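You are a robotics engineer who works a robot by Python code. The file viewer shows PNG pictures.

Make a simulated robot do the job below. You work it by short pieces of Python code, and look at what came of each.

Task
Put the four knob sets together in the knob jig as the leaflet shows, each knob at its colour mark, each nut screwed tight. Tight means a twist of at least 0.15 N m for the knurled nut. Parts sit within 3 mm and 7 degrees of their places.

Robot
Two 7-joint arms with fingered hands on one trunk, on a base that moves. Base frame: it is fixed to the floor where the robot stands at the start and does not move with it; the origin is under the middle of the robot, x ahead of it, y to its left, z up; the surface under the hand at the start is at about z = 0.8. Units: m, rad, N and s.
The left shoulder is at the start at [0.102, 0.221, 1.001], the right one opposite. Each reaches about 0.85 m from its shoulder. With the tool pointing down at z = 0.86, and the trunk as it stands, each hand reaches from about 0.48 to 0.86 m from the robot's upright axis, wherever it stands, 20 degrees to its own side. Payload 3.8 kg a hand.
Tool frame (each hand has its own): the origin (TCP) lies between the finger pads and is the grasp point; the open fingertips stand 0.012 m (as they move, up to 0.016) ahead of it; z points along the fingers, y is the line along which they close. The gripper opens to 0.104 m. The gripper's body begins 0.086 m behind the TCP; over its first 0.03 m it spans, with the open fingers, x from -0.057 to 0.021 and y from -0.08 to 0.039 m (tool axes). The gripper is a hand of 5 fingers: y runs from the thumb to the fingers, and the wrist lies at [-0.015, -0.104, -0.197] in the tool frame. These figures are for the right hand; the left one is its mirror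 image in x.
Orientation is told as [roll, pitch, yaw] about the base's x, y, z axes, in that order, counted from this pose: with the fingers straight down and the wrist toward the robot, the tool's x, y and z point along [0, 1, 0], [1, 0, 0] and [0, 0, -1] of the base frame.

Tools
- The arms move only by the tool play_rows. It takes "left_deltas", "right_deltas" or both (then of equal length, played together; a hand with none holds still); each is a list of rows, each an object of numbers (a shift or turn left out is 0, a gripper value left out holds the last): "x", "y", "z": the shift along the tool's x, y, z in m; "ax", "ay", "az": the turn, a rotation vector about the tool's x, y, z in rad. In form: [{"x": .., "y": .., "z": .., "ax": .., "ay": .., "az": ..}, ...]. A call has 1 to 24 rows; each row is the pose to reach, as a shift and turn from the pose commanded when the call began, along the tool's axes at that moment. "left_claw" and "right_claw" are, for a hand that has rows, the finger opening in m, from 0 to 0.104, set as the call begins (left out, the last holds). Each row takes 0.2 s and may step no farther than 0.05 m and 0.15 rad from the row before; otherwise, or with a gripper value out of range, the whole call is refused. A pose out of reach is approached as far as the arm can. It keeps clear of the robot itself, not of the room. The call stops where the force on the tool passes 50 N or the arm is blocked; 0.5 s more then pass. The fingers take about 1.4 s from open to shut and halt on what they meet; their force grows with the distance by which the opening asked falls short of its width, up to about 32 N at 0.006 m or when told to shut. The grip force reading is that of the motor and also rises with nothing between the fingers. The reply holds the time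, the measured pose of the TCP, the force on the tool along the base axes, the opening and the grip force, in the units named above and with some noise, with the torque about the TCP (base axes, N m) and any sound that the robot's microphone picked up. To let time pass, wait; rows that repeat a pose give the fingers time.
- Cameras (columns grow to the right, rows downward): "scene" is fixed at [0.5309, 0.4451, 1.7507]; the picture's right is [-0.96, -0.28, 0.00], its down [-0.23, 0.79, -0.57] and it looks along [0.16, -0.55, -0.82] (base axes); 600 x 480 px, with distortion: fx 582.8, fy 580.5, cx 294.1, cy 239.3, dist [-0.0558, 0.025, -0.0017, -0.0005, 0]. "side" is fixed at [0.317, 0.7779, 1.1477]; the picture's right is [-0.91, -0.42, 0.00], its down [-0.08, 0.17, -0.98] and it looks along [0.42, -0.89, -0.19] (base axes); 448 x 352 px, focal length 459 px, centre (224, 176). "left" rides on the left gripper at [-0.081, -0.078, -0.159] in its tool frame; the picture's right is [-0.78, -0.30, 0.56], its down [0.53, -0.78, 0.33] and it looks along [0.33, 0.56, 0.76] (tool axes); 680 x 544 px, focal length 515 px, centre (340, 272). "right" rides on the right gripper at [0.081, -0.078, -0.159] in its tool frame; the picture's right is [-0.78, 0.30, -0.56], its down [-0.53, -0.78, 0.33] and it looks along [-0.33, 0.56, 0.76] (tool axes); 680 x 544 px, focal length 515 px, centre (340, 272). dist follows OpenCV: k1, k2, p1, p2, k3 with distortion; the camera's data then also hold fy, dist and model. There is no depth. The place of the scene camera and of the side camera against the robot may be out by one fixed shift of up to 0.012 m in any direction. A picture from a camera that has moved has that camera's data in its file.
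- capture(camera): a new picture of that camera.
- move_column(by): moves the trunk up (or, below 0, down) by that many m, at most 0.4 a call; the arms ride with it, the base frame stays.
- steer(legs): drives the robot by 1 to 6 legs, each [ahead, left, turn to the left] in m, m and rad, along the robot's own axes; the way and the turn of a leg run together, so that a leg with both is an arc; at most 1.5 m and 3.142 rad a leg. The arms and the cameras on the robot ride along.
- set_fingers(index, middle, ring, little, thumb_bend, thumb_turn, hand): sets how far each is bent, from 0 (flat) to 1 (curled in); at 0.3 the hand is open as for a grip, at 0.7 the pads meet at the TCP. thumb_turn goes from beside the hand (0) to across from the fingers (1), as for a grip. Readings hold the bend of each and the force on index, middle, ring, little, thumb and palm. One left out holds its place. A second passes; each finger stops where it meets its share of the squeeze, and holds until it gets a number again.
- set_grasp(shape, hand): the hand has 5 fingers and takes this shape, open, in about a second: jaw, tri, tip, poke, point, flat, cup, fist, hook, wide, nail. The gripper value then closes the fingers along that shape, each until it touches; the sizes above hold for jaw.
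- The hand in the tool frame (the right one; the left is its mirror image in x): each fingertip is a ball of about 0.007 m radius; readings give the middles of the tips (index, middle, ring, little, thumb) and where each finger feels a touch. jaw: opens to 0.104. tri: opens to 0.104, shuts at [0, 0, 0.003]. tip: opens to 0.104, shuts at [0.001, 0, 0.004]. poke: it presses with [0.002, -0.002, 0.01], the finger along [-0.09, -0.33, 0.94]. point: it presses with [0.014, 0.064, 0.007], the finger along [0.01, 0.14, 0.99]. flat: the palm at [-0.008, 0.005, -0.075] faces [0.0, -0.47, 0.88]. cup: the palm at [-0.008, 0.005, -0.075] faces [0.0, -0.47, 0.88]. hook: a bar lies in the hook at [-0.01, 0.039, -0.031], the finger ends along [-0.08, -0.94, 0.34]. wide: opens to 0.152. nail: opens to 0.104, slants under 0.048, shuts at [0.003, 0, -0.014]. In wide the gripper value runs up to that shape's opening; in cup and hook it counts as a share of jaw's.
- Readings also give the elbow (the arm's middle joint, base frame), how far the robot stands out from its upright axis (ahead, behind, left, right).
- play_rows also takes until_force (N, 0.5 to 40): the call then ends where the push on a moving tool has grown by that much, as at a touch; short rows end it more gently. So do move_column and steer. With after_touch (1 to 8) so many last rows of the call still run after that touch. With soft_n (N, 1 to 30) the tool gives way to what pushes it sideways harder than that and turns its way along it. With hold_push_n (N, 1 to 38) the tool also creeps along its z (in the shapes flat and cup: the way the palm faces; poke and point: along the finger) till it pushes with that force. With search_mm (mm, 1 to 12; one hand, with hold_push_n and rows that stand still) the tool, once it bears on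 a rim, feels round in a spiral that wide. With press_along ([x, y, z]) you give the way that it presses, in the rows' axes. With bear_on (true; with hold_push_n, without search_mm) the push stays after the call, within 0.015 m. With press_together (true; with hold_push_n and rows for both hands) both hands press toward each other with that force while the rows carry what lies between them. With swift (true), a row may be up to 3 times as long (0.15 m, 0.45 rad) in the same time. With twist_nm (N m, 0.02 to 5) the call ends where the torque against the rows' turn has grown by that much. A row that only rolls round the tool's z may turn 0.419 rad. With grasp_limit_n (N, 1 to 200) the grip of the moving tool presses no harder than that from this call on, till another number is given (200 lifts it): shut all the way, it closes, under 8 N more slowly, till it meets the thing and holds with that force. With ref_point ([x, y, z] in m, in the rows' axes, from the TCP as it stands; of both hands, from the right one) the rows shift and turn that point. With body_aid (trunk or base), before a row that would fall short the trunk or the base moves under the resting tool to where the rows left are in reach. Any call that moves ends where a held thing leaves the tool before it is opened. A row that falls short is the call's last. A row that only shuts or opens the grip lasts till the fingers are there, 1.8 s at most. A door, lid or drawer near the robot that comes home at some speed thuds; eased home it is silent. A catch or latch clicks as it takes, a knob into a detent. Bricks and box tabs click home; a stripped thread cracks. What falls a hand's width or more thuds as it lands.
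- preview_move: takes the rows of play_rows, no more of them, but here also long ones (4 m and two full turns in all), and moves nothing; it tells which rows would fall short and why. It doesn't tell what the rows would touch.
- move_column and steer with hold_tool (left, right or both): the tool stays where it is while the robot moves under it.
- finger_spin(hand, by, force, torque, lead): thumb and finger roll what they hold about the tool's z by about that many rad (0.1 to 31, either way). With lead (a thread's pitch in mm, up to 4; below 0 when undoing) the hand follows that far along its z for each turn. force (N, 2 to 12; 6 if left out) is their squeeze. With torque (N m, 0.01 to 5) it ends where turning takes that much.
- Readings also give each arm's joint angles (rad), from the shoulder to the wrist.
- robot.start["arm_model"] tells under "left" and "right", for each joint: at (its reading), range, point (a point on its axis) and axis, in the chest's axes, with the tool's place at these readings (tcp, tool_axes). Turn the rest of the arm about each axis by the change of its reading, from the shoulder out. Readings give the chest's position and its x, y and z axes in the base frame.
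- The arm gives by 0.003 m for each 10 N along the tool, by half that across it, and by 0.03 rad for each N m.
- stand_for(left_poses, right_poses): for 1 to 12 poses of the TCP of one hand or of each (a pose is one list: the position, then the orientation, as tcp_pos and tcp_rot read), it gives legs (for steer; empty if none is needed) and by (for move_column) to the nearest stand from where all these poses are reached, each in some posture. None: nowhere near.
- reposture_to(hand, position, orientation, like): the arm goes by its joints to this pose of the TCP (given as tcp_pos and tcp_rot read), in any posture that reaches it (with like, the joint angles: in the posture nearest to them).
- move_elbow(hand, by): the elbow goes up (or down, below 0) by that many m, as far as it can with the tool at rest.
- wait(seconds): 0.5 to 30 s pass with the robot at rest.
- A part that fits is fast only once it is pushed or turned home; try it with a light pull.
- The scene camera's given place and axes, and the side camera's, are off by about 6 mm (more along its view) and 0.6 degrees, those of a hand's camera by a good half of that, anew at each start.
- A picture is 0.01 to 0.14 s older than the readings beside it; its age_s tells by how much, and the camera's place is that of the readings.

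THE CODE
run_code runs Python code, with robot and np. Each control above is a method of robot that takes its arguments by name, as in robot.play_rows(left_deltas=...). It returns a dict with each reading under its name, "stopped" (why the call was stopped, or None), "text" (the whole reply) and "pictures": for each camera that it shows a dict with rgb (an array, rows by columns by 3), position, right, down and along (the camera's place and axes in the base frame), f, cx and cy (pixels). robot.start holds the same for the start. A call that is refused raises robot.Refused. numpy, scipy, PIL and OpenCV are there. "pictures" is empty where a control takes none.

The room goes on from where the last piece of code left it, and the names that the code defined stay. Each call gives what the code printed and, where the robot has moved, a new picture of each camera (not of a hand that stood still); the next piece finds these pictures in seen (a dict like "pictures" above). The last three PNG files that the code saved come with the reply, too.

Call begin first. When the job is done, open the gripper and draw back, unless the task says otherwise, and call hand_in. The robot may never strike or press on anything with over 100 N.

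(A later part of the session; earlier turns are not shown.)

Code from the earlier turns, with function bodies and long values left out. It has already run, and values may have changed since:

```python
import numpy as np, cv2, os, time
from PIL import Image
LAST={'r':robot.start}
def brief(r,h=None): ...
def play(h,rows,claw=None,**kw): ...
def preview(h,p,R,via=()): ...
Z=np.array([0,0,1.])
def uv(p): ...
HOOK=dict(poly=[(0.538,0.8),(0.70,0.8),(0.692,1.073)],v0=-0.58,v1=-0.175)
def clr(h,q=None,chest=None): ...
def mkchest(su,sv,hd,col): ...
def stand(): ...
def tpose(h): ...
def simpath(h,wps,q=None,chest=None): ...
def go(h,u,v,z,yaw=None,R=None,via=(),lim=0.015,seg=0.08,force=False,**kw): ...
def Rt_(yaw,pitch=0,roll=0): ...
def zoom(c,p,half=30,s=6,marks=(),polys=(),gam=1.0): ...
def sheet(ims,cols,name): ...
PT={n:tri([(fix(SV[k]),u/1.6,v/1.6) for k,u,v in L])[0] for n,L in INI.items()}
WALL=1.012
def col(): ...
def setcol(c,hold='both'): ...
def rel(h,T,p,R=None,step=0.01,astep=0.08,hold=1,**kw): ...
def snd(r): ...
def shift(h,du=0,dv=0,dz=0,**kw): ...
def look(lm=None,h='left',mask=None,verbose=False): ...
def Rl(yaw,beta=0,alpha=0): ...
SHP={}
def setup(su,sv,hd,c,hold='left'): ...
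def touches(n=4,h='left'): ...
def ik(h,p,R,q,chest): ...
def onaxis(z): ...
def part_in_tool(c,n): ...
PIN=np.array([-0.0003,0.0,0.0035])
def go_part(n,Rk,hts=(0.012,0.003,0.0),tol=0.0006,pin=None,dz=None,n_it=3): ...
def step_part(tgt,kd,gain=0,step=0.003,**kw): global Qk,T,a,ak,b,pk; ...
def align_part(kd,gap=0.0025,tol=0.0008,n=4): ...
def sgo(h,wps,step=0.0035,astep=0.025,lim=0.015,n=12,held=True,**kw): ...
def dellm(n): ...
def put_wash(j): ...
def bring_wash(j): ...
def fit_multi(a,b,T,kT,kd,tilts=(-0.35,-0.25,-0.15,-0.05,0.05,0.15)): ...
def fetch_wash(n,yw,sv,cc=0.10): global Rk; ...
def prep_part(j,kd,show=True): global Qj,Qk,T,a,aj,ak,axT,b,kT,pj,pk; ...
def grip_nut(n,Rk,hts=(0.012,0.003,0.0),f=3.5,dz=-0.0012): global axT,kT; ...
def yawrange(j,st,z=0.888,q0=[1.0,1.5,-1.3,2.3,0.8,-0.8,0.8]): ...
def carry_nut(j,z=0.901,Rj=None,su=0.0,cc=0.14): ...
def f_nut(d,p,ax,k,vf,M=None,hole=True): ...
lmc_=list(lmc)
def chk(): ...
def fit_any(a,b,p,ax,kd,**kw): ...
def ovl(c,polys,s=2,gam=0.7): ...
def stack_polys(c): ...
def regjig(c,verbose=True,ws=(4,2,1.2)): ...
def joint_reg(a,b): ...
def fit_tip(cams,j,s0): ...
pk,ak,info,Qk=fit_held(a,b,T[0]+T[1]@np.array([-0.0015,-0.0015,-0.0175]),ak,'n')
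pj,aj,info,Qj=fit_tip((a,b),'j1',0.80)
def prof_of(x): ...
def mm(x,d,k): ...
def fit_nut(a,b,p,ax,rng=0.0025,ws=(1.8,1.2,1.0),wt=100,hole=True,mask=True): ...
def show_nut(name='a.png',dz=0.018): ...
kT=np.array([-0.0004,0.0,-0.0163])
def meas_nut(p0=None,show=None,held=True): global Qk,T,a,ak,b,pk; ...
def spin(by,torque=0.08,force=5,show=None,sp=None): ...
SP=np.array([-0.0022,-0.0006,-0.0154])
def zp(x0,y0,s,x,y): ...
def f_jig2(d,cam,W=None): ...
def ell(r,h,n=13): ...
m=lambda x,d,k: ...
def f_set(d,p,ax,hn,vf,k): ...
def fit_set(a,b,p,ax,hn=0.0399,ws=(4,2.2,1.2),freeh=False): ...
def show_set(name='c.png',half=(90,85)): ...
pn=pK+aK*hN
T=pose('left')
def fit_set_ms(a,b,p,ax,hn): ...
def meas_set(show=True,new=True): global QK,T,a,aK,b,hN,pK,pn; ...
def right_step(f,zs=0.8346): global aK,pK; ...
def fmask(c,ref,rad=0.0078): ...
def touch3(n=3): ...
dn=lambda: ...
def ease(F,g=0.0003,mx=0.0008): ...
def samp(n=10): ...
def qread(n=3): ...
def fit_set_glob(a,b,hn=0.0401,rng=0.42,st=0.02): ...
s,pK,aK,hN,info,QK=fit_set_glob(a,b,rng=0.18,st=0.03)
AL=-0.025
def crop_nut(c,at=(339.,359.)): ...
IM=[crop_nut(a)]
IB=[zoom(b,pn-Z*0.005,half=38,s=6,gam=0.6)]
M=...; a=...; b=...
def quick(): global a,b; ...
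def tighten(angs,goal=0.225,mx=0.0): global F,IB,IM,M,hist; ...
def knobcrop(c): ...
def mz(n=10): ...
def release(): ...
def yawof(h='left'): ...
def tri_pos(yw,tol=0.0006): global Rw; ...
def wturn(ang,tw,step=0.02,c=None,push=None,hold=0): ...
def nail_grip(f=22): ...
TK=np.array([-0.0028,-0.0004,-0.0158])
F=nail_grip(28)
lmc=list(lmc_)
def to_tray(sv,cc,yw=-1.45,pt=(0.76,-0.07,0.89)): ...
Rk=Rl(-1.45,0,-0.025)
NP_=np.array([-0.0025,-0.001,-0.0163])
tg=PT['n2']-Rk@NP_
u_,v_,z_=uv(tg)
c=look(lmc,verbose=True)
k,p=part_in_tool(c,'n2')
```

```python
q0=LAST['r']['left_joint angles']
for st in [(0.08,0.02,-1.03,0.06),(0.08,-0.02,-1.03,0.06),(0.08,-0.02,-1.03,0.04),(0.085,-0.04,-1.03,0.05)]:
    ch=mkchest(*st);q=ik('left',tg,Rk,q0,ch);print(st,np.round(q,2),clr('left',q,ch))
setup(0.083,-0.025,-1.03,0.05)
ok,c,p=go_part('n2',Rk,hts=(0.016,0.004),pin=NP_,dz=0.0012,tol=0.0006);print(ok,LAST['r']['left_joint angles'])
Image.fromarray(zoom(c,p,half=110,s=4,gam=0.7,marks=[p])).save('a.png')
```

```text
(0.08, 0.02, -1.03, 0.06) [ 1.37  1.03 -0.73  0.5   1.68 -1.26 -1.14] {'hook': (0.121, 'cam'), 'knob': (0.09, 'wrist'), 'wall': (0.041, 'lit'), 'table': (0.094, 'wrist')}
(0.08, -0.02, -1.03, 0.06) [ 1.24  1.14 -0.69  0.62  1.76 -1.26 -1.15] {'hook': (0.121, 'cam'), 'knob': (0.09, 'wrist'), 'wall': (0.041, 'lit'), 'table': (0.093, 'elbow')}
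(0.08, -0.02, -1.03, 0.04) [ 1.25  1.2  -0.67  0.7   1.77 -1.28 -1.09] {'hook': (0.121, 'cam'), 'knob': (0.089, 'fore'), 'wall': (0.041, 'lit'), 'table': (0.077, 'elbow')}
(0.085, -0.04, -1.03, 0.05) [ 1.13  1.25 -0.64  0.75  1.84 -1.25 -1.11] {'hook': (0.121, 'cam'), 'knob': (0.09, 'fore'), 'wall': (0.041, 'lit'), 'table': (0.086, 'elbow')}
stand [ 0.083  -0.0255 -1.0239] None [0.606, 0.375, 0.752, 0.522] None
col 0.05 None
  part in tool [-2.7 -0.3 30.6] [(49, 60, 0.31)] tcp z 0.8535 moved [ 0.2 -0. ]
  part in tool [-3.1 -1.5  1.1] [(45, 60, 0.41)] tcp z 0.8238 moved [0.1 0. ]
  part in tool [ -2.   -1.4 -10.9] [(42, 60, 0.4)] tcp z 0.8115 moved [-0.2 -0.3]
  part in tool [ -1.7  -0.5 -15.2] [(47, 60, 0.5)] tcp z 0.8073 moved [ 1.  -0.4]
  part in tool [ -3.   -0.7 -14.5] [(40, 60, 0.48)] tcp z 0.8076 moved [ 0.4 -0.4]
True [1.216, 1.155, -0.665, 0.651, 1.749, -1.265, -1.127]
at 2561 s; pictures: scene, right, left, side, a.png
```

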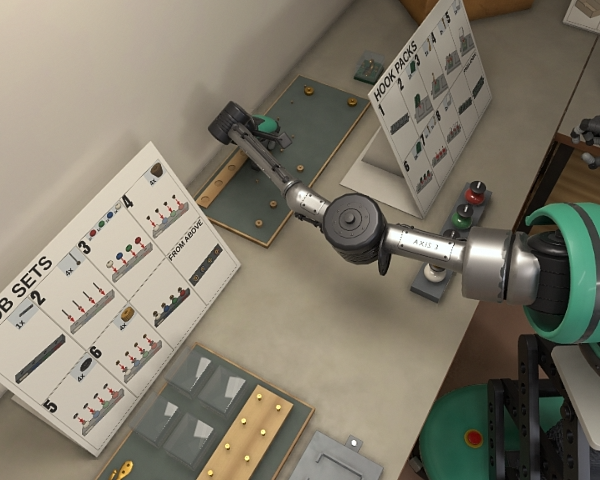

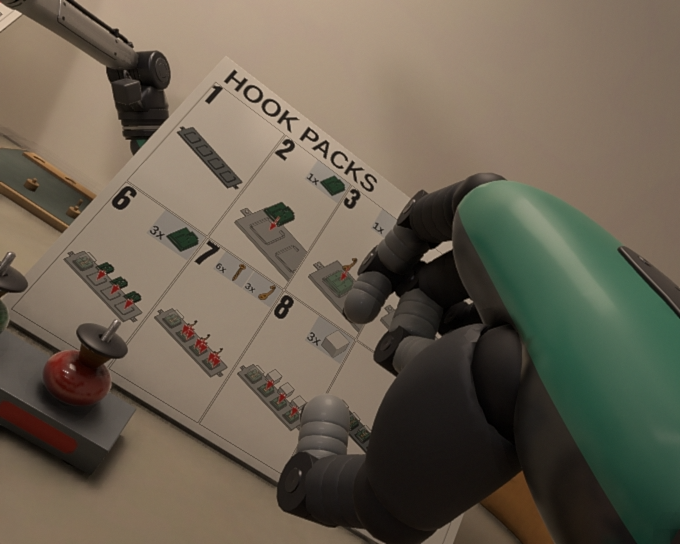

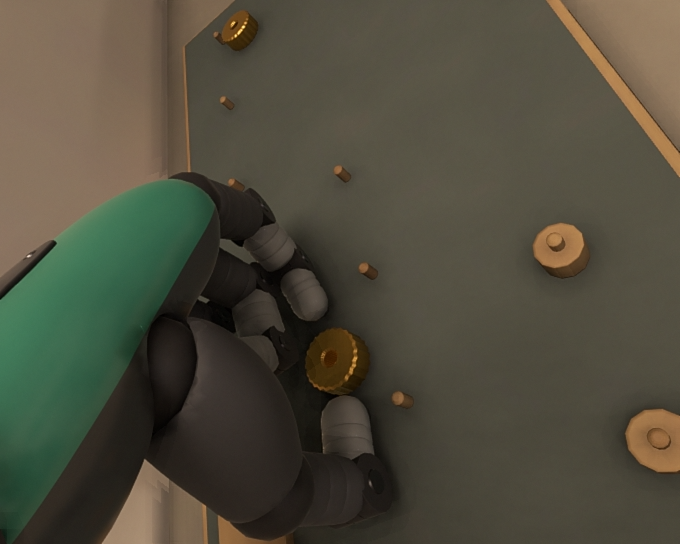

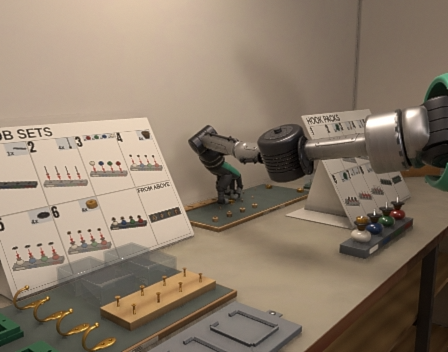

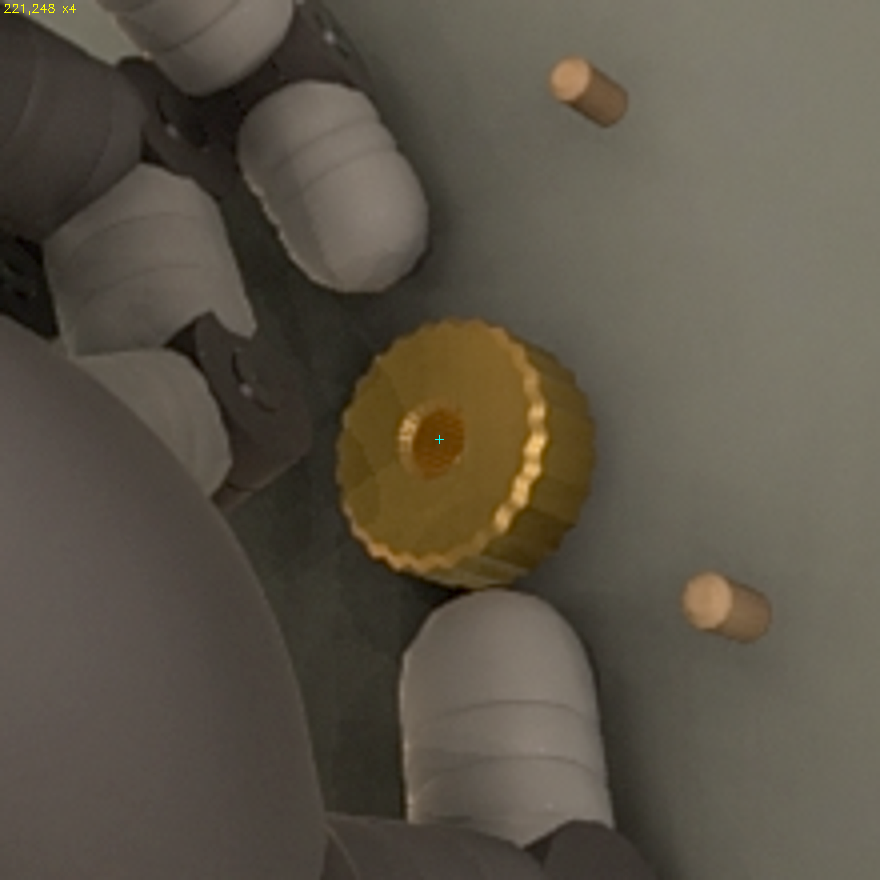

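```python
def pick_nut(n):
    global kT
    r=play('left',[{}]*8,hold_push_n=3);brief(r,'left')
    c=look(lmc);k,p=part_in_tool(c,n)
    if abs(k[0]+0.0026)>0.0015 or k[2]>-0.0150: print('off');return False
    r=play('left',[{}]*6,claw=0,grasp_limit_n=5,hold_push_n=3);brief(r,'left');snd(r)
    r=shift('left',dz=0.008,step=0.001);m,F=touches(2)
    c2=look();Image.fromarray(zoom(c2,np.array([339.,359.]),half=80,s=5,gam=0.7)).save('a.png')
    dellm(n);kT=np.array([-0.002,-0.0005,-0.0163])
    return not np.isnan(m).any()
print(pick_nut('n2'))
```

```text
left t 2563.2 p [0.8412, -0.3789, 0.8044] rot [0.004, -0.023, -1.694] F [1.3, -0.6, 3.6] M [0.0, 0.05, 0.03] w 0.0326 gf 0.1 stop None
  part in tool [ -2.8  -1.3 -17. ] [(46, 60, 0.57)] tcp z 0.8044 moved [ 0.3 -0. ]
left t 2565.4 p [0.8405, -0.3792, 0.8047] rot [0.002, -0.023, -1.694] F [-1.3, 0.7, 3.1] M [0.03, 0.01, -0.04] w 0.0171 gf 5.2 stop None
  touch [[-2.8, 10.1, -14.1], [-2.4, -11.1, -13.1]] ff 5.1 5.1 w 0.0163 tips [[-2.6, 15.2, -13.0], [-3.0, -17.0, -14.8]] F [-0.26 -0.23 -0.36] z 0.8112
True
at 2569 s; pictures: scene, left, side, a.png
```

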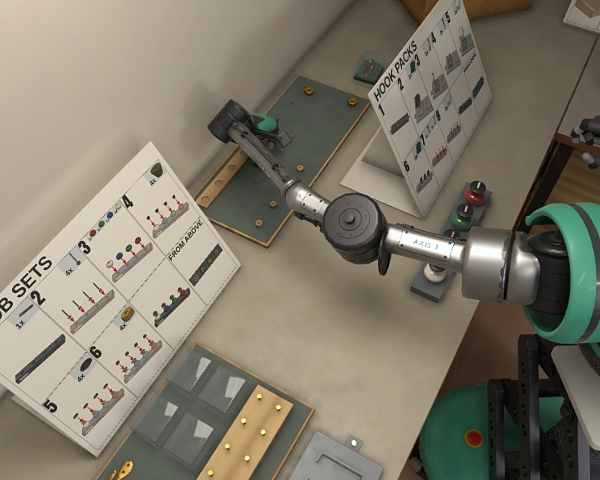

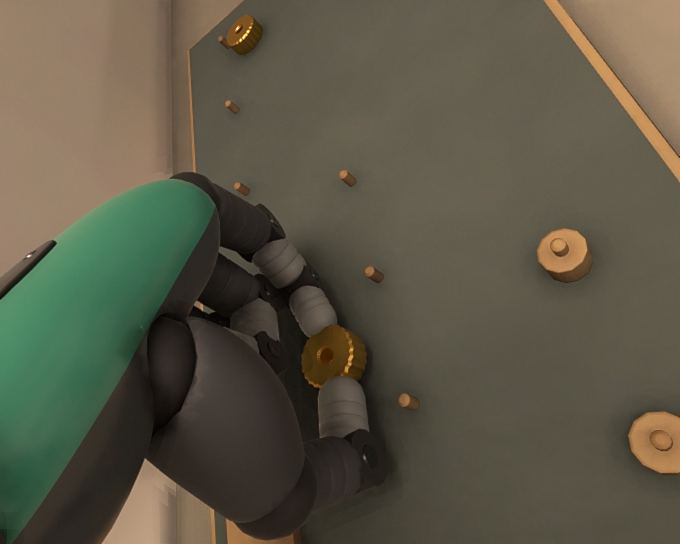

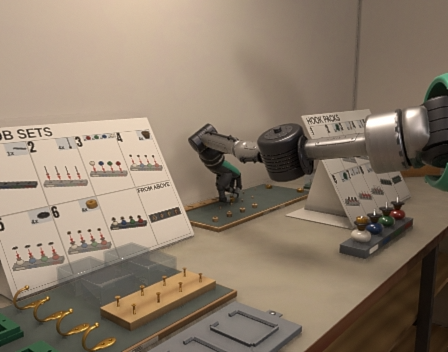

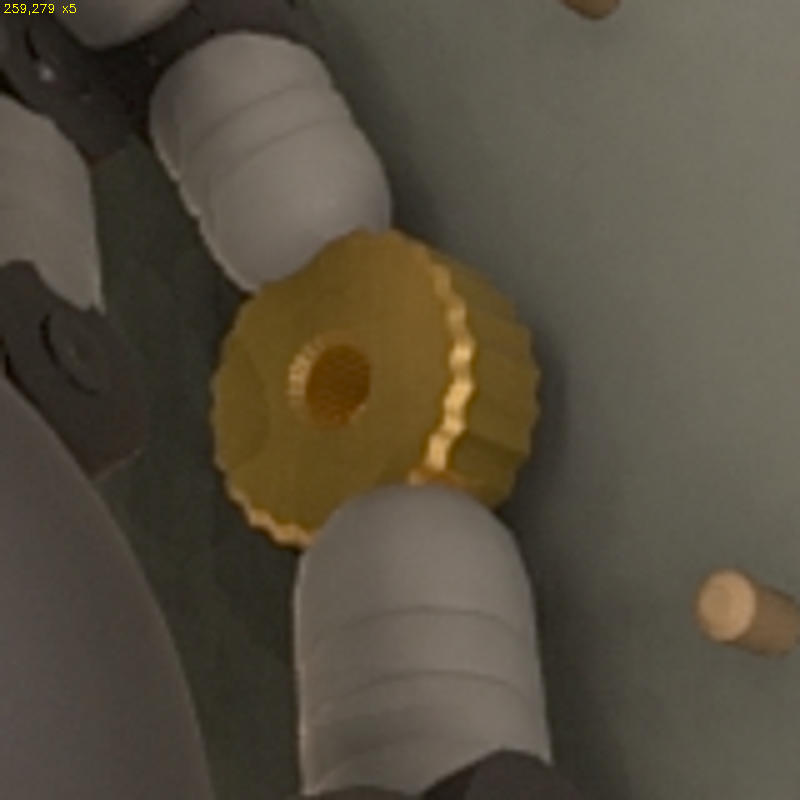

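```python
Rs=Rl(-1.3,0,-0.025)
def carry2(j,pre=()):
    u,v=uv(PT[j])[:2];sv={'j1':0.12,'j2':0.10,'j3':0.08,'j4':0.06}[j]
    sgo('left',list(pre)+[((0.75,-0.065,0.838),Rl(-1.4,0,-0.025)),((0.68,-0.04,0.838),Rl(-1.35,0,-0.025))],step=0.003)
    setcol(0.12);setup(0.0,sv,-1.03,0.14);touches(1)
    o=uv(Rs@kT);z=0.888
    wps=[((0.60,-0.04,0.84),Rs),((0.55,-0.05,z),Rs)]+([((0.478,-0.11,z),Rs)] if v<-0.13 else [])+[((u-o[0],v-o[1],z),Rs)]
    sgo('left',wps,step=0.003);touches(1)
    go('right',0.36,v-0.087,0.886,R=Rt_(0.15,-0.9))
sgo('left',[((0.9055,-0.16,0.838),Rk)],step=0.002)
carry2('j2')
JJ='j2';prep_part('j2','n',show=False);show_nut()
```

```text
left at [ 0.9062 -0.1594  0.8387] -1.446 (0.12, 'cam') q [1.223, 1.204, -0.642, 0.728, 1.74, -1.3, -1.07] ff 5.1 w [0.0163, 0.0163]
left at [ 0.6808 -0.0405  0.8383] -1.343 (0.093, 'idx') q [1.147, 2.309, -1.361, 2.087, 2.447, -0.597, -0.988] ff 6.1 w [0.0163, 0.0163, 0.0157, 0.0159, 0.0159]
col 0.12 None
stand [-0.0052  0.1027 -1.0239] None [0.531, 0.357, 0.613, 0.514] None
col 0.14 None
  touch [[-3.0, 10.1, -12.7], [-1.0, -11.3, -12.5]] ff 6.3 6.2 w 0.0159 tips [[-3.8, 15.1, -13.2], [-1.7, -16.9, -15.8]] F [-0.07  0.04  0.01] z 0.8394
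left at [ 0.4775 -0.1209  0.889 ] -1.298 (0.085, 'lit') q [0.815, 1.595, -0.951, 2.244, 1.063, -0.754, 0.583] ff 5.5 w [0.0159, 0.0154, 0.0158, 0.0158, 0.0164]
  touch [[-4.7, 9.8, -14.0], [-1.3, -11.4, -13.0]] ff 5.6 5.5 w 0.0164 tips [[-3.4, 14.6, -14.2], [-3.4, -16.7, -15.2]] F [-0.08  0.21 -0.33] z 0.8891
right at [ 0.3607 -0.2062  0.8858] 0.145 {'hook': (0.187, 'tip'), 'knob': (0.518, 'tip'), 'wall': (0.633, 'tip'), 'table': (0.194, 'wrist')} q [0.658, 0.475, -1.082, 1.766, 1.777, -0.152, -1.086]
  reg left [-1.5  0.2  0.5 -0.1  0.5  0.3] [(108, 156, 0.16)]
  reg right [-0.6  0.4  0.5  0.5  1.1  0.4] [(107, 172, 0.23)]
part [ 0.4735 -0.1215  0.9061] [0.048 0.013 0.999] [(32, 62, 0.23), (27, 44, 0.09), 0.0] [ -2.9   0.6 -16.6]
rod tip [ 0.4745 -0.12    0.8769] [-0.     0.001  1.   ] [(21, 24, 0.44), (23, 24, 0.31)]
every row is in reach [0.81, 1.588, -0.956, 2.239, 1.054, -0.749, 0.585]
at 2619 s; pictures: scene, right, left, side, a.png
```

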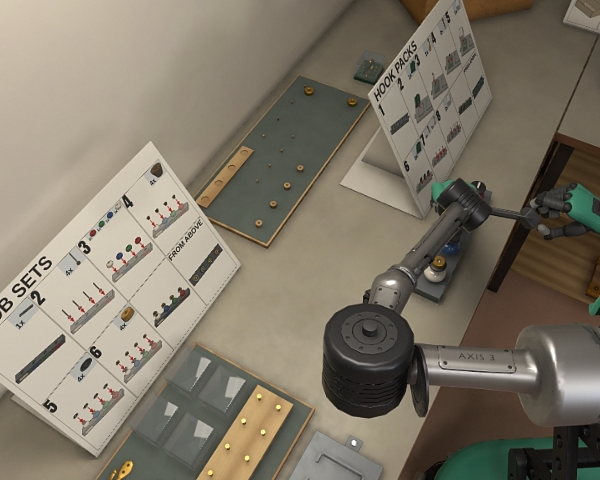

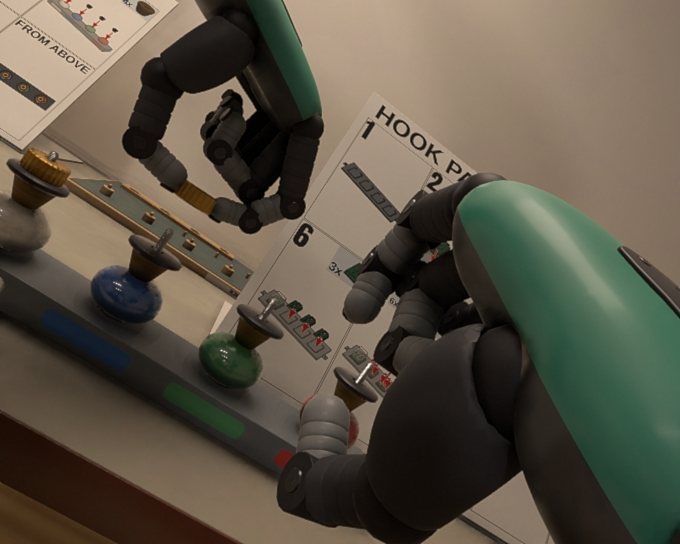

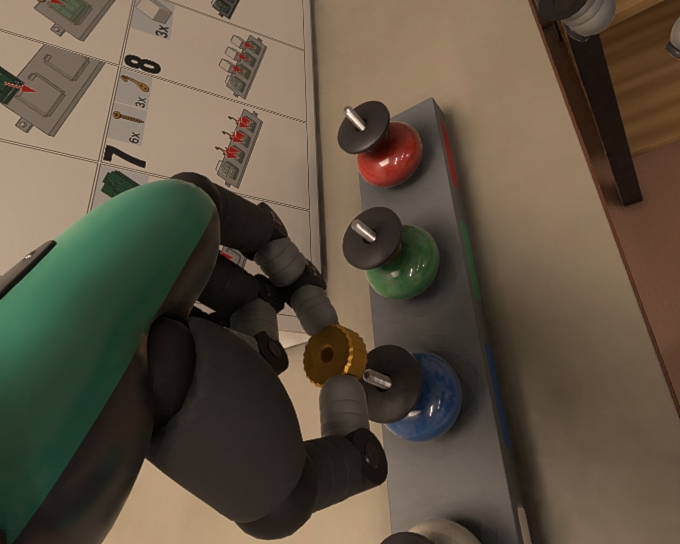

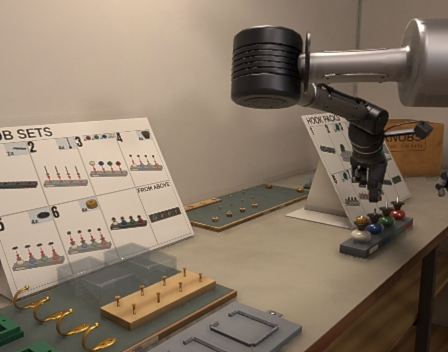

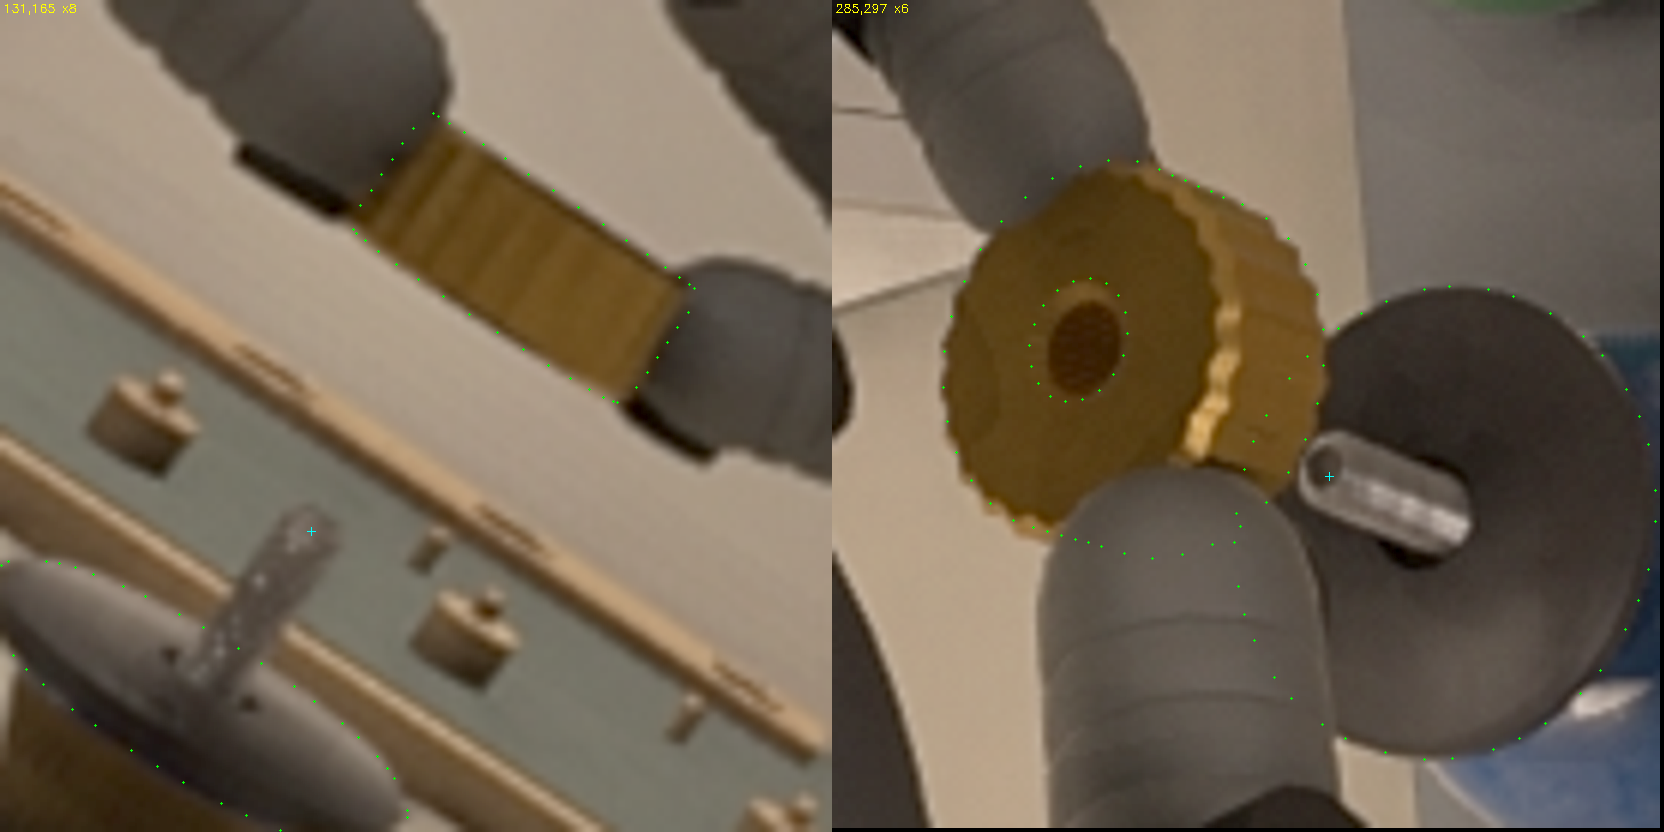

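```python
ok=align_part('n',gap=0.003,tol=0.0006);print(ok);show_nut('b.png',0.012)
if ok:
    for z in (0.8855,0.882,0.8792):
        r=step_part(onaxis(z),'n',step=0.0005,until_force=1.5)
        if r['stopped']:break
show_nut('a.png',0.008)
```

```text
F [-0.4, 0.2, -0.4] bottom-axis [-1.  -0.2] top z 0.8896 axis [ 0.015 -0.003] [(36, 62, 0.26), (27, 44, 0.24), 0.0] in tool [ -2.9   0.6 -16.6]
  F [0.8, -0.1, -0.4] bottom-axis [0.5 0.6] top z 0.8903 axis [0.011 0.009] [(39, 62, 0.46), (28, 44, 0.28), 0.0] in tool [ -2.4   0.2 -16.6]
  F [0.4, 0.8, -0.3] bottom-axis [-0.1  1.3] top z 0.8898 axis [ 0.005 -0.004] [(38, 62, 0.38), (26, 44, 0.31), 0.0] in tool [ -2.7   0.3 -16.6]
  F [-1.0, 1.3, 0.2] bottom-axis [-0.  -0.3] top z 0.8897 axis [ 0.004 -0.014] [(33, 62, 0.27), (27, 44, 0.29), 0.0] in tool [ -2.6   0.5 -16.6]
True
  F [0.8, -0.3, 0.2] bottom-axis [ 1.5 -0.3] top z 0.8852 axis [0.002 0.013] [(37, 62, 0.45), (28, 44, 0.2), 0.0] in tool [ -2.4   0.3 -16.4]
  F [0.6, -0.8, -0.5] bottom-axis [-1.2 -0.4] top z 0.8819 axis [0.012 0.01 ] [(39, 62, 0.26), (26, 44, 0.26), 0.0] in tool [ -3.1   0.4 -16.3]
  F [0.2, -0.6, -0.7] bottom-axis [-0.6  0. ] top z 0.8783 axis [0.014 0.02 ] [(42, 62, 0.35), (28, 44, 0.23), 0.0] in tool [ -3.3   0.2 -16.7]
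at 2633 s; pictures: scene, left, side, b.png, a.png
```

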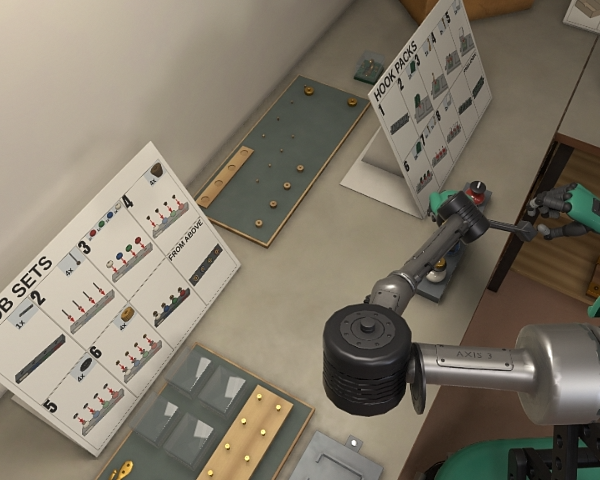

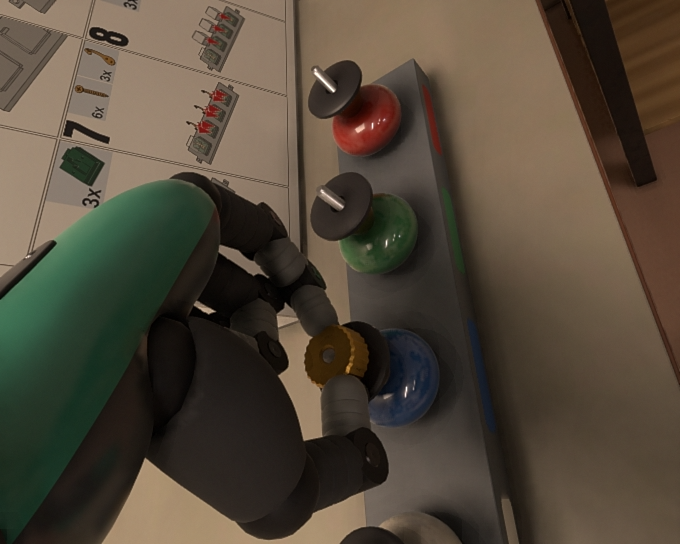

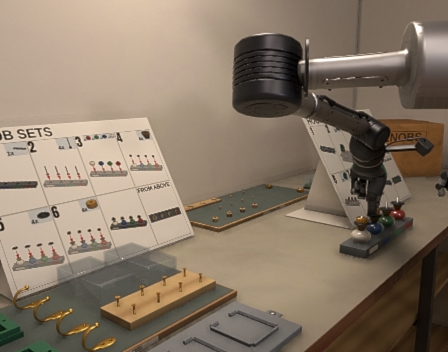

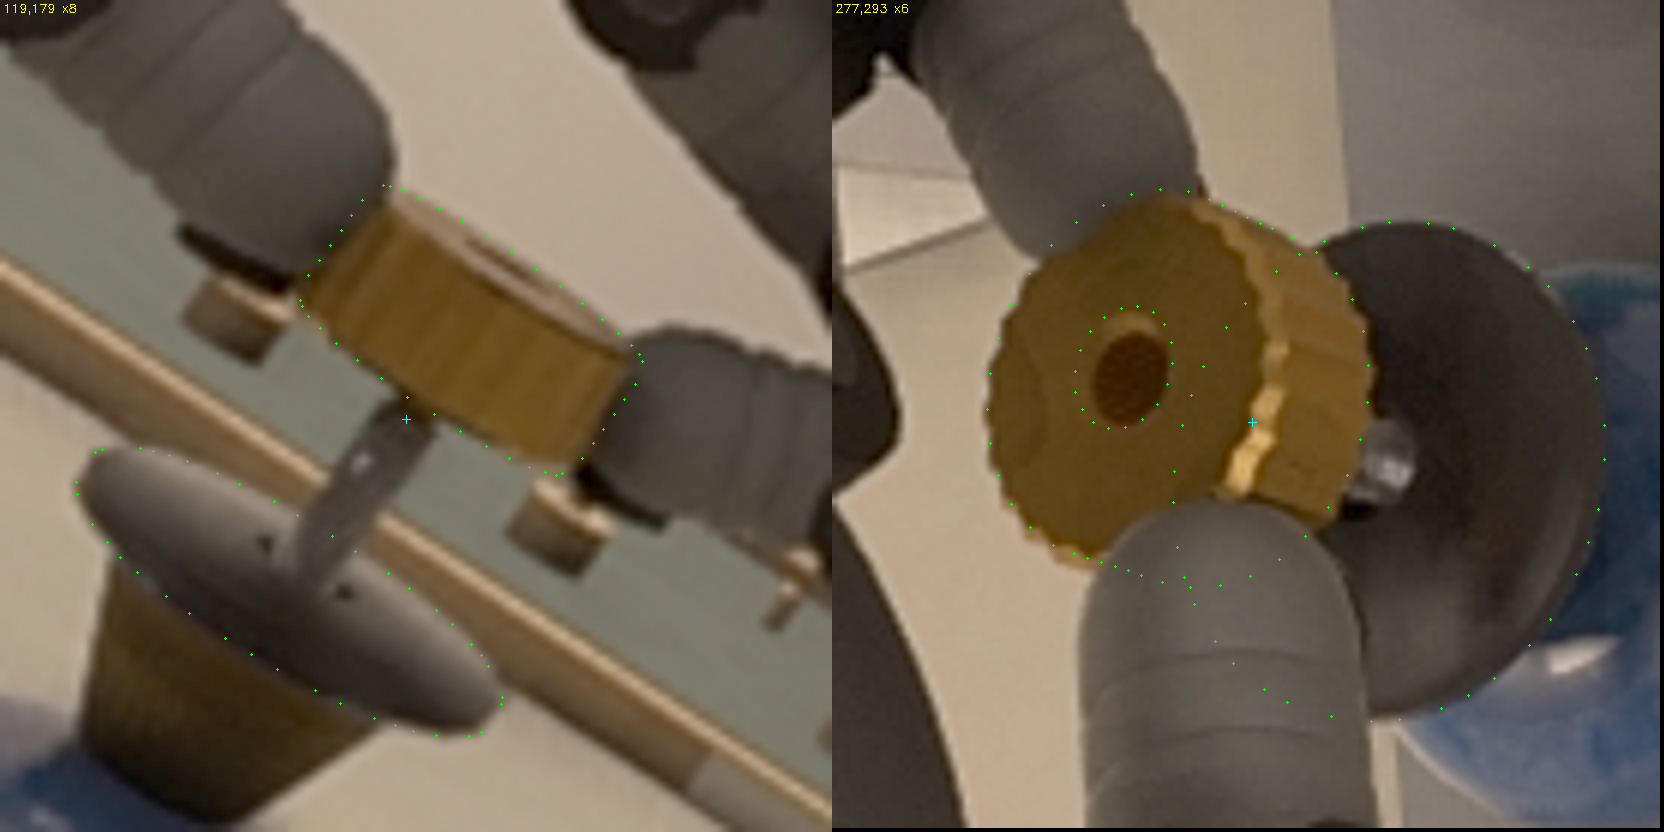

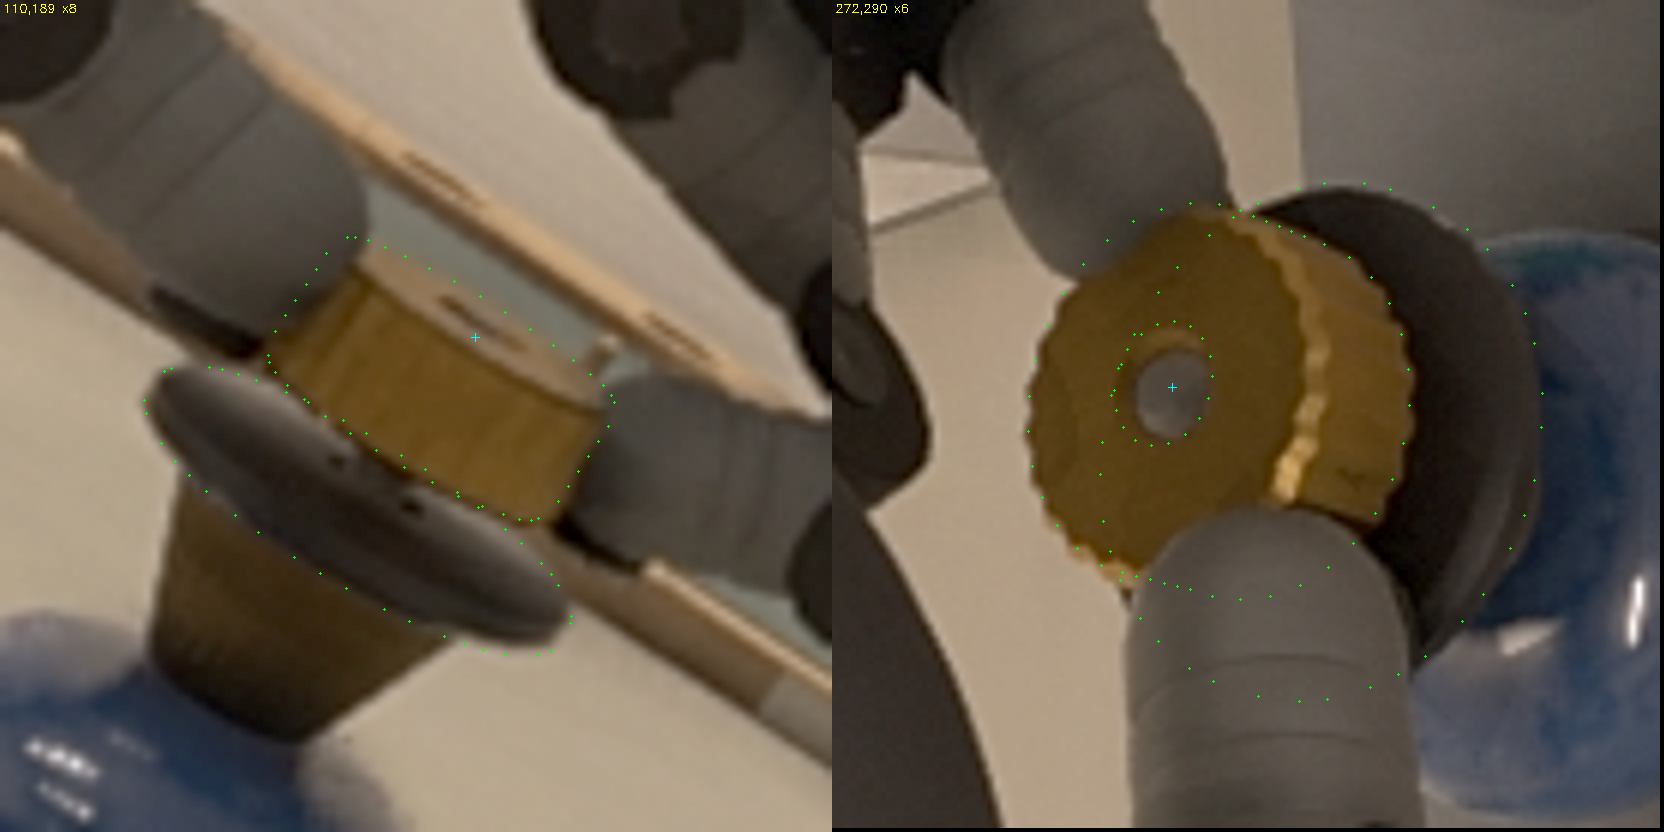

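```python
r=step_part(onaxis(0.8770),'n',step=0.0004,until_force=1.5)
r=play('left',[{}]*3,claw=0.029);snd(r)
meas_nut()
print(SP)
r=spin(7,show='a.png')
```

```text
F [-0.2, -0.5, -1.5] bottom-axis [ 0.5 -0.5] top z 0.8783 axis [0.007 0.012] [(35, 62, 0.19), (26, 44, 0.29), 0.0] in tool [ -2.8   0.3 -16.6]
  nut [-1.1 -0.5] top z 0.878 axis [-0.025  0.003] [(37, 44, 0.36), (41, 44, 0.3)] in tool [ -4.7  -0.6 -16.5]
[-0.0022 -0.0006 -0.0154]
  ['fingers rolled: 6.981', 'strokes: 13'] None F [-1.0, 0.1, 0.2] M [-0.02, 0.0, 0.02] dz -0.0004 w 0.0234
  nut [-0.9 -0.3] top z 0.8769 axis [0.011 0.006] [(34, 44, 0.33), (43, 44, 0.3)] in tool [ -1.5  -0.6 -15.7]
at 2667 s; pictures: scene, left, side, a.png
```

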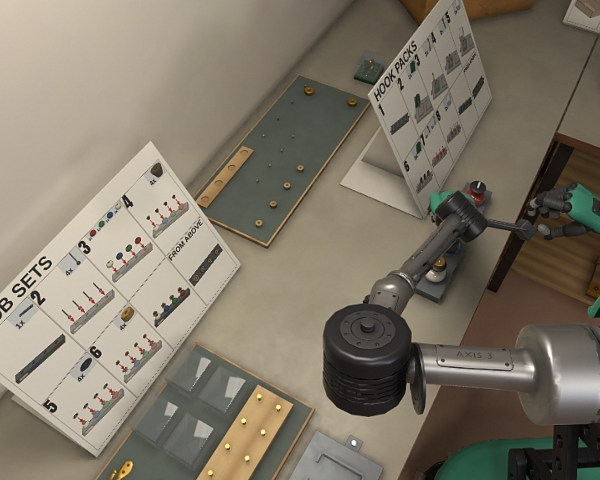

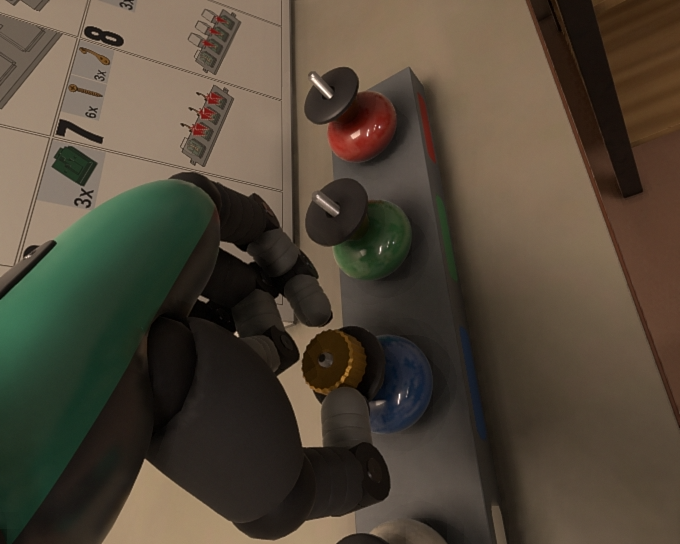

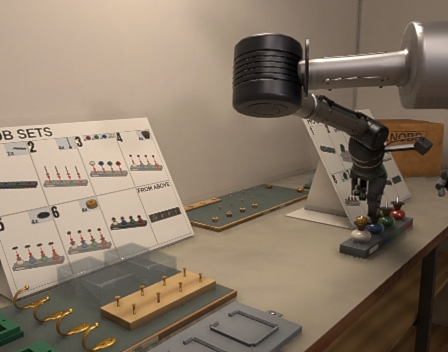

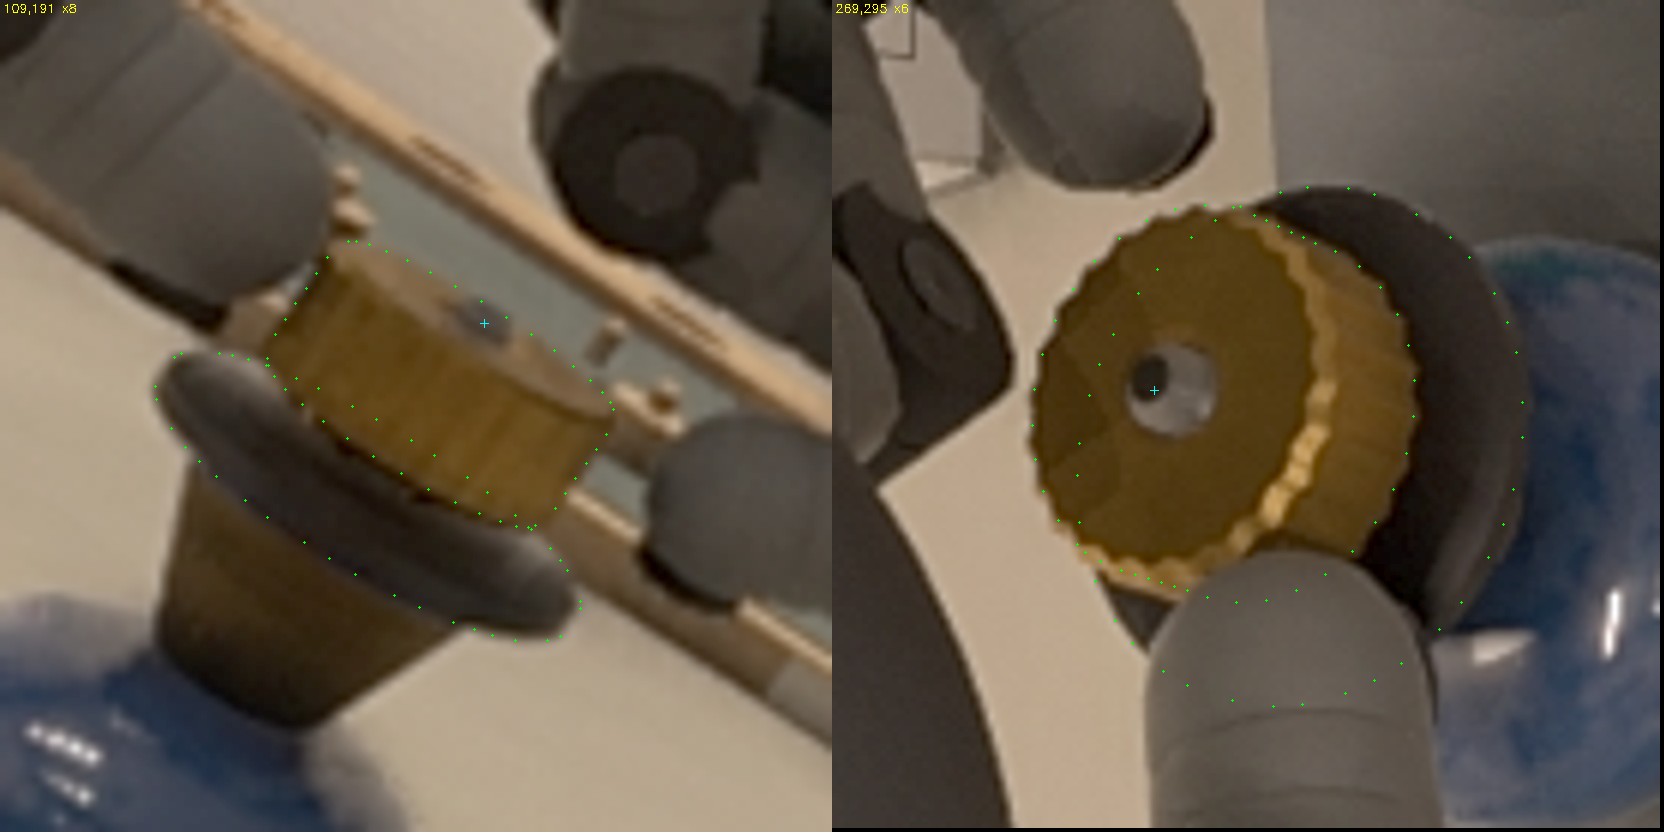

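```python
def spin_down(zstop=0.8751):
    for i in range(5):
        if pk[2]<zstop or np.linalg.norm((pk-pj)[:2])>0.0025:break
        by=float(np.clip((pk[2]-0.8748)/0.00019,2,6));r=spin(by,show='a.png')
        if r['stopped']:break
spin_down()
```

```text
['fingers rolled: 5.986', 'strokes: 12'] None F [0.4, 0.4, -0.4] M [-0.01, 0.01, -0.01] dz -0.0026 w 0.0253
  nut [-1.1 -0.3] top z 0.8759 axis [ 0.01  -0.002] [(34, 44, 0.4), (42, 44, 0.24)] in tool [ -2.2  -0.6 -15. ]
  ['fingers rolled: 5.585', 'strokes: 11'] None F [0.7, 0.1, 0.9] M [-0.04, 0.0, -0.04] dz -0.0005 w 0.0242
  nut [-1.1 -0.3] top z 0.8749 axis [ 0.011 -0.002] [(33, 44, 0.29), (41, 44, 0.23)] in tool [ -2.5  -0.6 -15.4]
at 2720 s; pictures: scene, side, a.png
```

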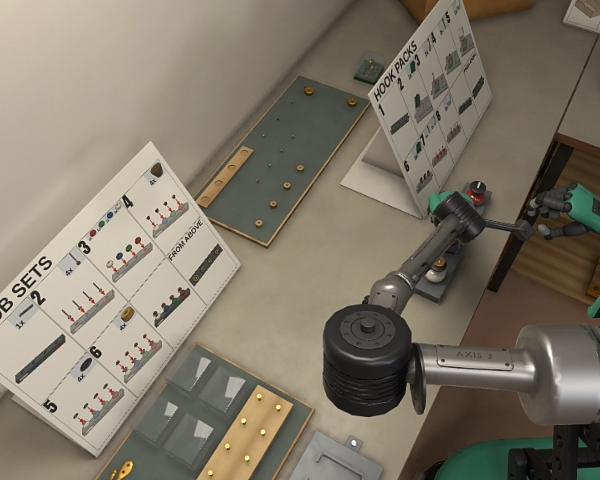

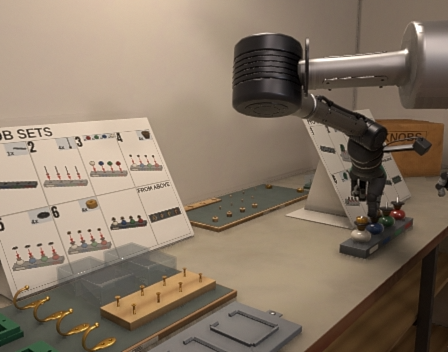

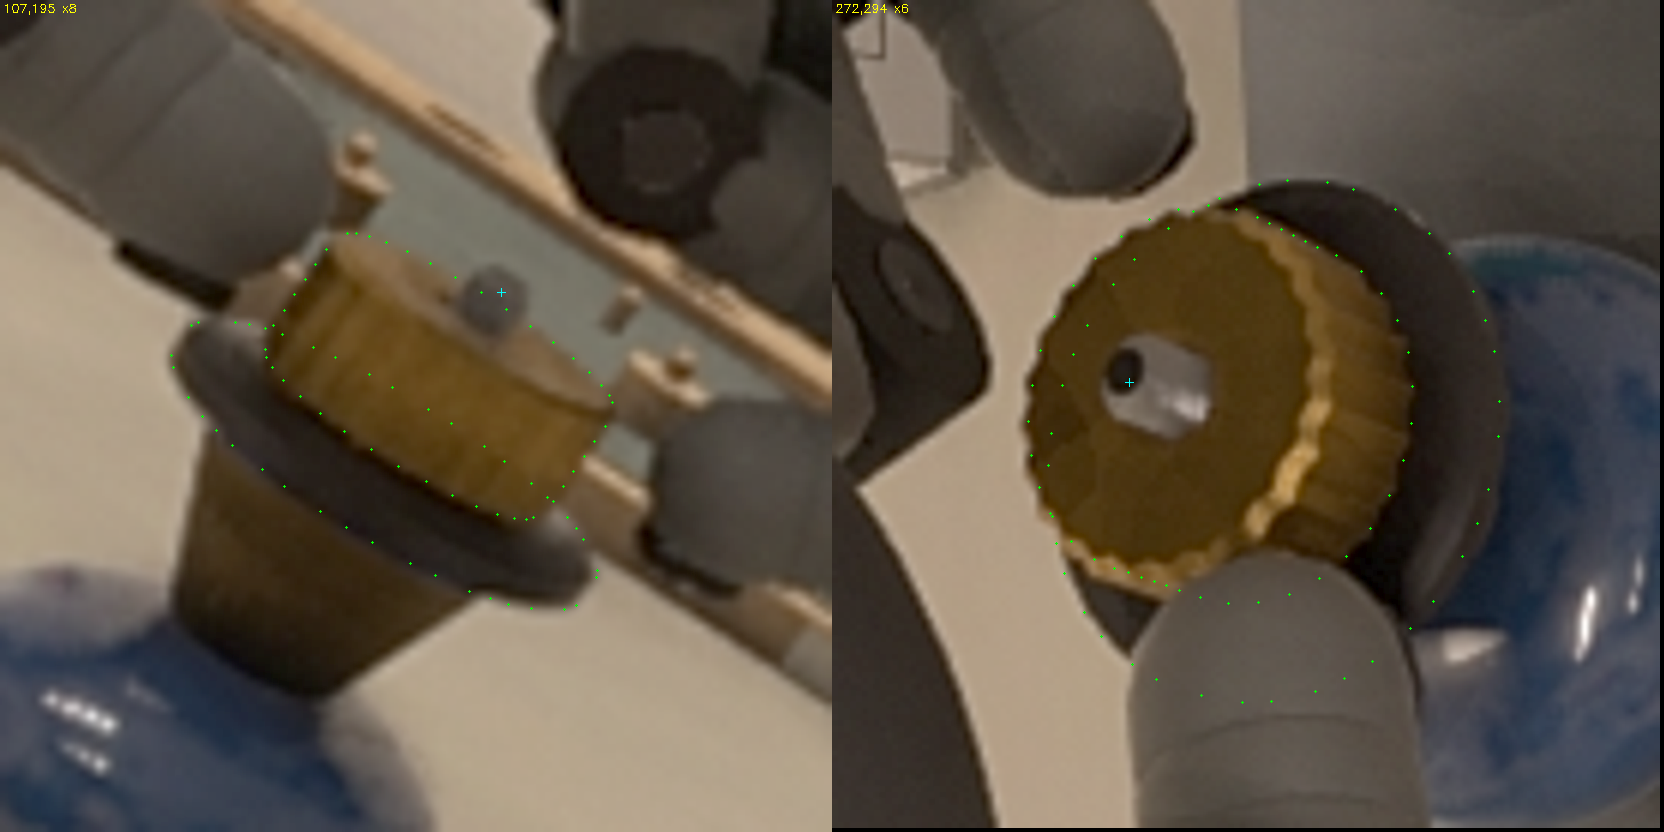

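```python
def set_from_nut():
    global pK,aK,hN,pn
    aK=Z.copy();pK=np.r_[pk[:2],0.8342];hN=pk[2]-0.8342;pn=pK+aK*hN
def yaw_ok(y0,y1):
    p=pn-Rl(y0,0,AL)@TK
    q,w,e=simpath('left',[(p+Z*0.004,Rl(y0,0,AL))]+[(p,Rl(y,0,AL)) for y in np.linspace(y0,y1,5)])
    print('  range',y0,y1,np.round(q,2),w,round(e,4),preview('left',p,Rl(y1,0,AL),via=[(p+Z*0.004,Rl(y,0,AL)) for y in np.linspace(y0,y1,4)[:-1]])[:60].split('\n')[0])
LOG={}
def stroke(y0,y1,goal=0.215,f=24):
    global IM,IB,F,M
    tri_pos(y0);F=nail_grip(f);L=LOG.setdefault(JJ,[]);L.append([]);why='range'
    IM=[crop_nut(a)];IB=[zoom(b,pn-Z*0.005,half=38,s=6,gam=0.6)];mx=0;cnt=0
    if F[2]>4 or np.hypot(*aK[:2])>0.045: print('bad grip');return 'bad'
    while yawof()>y1+0.05:
        ang=min(0.3 if (mx<0.11 and len(L[-1])>1) else 0.16,yawof()-y1)
        k0=T[1].T@(pn-T[0]);r=wturn(ang,0.2,c=k0+np.array([0,0,0.004]),step=0.04);F,M=qread(3);L[-1].append(round(float(M[2]),3))
        quick();IM.append(crop_nut(a));IB.append(zoom(b,pn-Z*0.005,half=38,s=6,gam=0.6));k1=T[1].T@(pn-T[0])
        cnt+=M[2]>goal-0.012
        if M[2]>goal+0.02 or cnt>=2: why='tight';break
        if M[2]<mx-0.06 or np.linalg.norm(F[:2])>4.5 or F[2]>7 or np.hypot(*aK[:2])>0.055 or abs(k1[0]-k0[0])>0.002 or k1[2]>-0.0135: why='slip';break
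        if np.hypot(*aK[:2])>0.03:
            rel('left',T,T[0]-np.r_[aK[:2],0]*0.03,step=0.0005,hold=0);quick()
        if F[2]>4.5: shift('left',dz=0.0006,step=0.0006,hold=0)
        mx=max(mx,M[2])
    print(why,L)
    sheet([cv2.resize(i,(390,390)) for i in IM[-5:]+IB[-5:]],len(IM[-5:]),'c.png')
    if why!='slip':release()
    return why
r=play('left',[{}]*2,claw=0.031)
set_from_nut();meas_set(False)
yaw_ok(-0.9,-2.8)
```

```text
knob [-0.7 -0.6] z 0.8344 axis [-0.005  0.005] deg 0.4 hN 0.0404 [(76, 116, 0.45), (102, 116, 0.35)] nut in tool [ -2.4  -0.5 -15.3] axis in tool [-0.009  0.023]
  range -0.9 -2.8 [ 0.94  1.17 -0.93  1.59  1.97 -1.44 -1.51] {'hook': (0.06, 'wrist'), 'knob': (0.29, 'wrist'), 'wall': (0.368, 'wrist'), 'table': (0.123, 'wrist')} 0.0 every row is in reach
at 2722 s; pictures: scene, left, side
```

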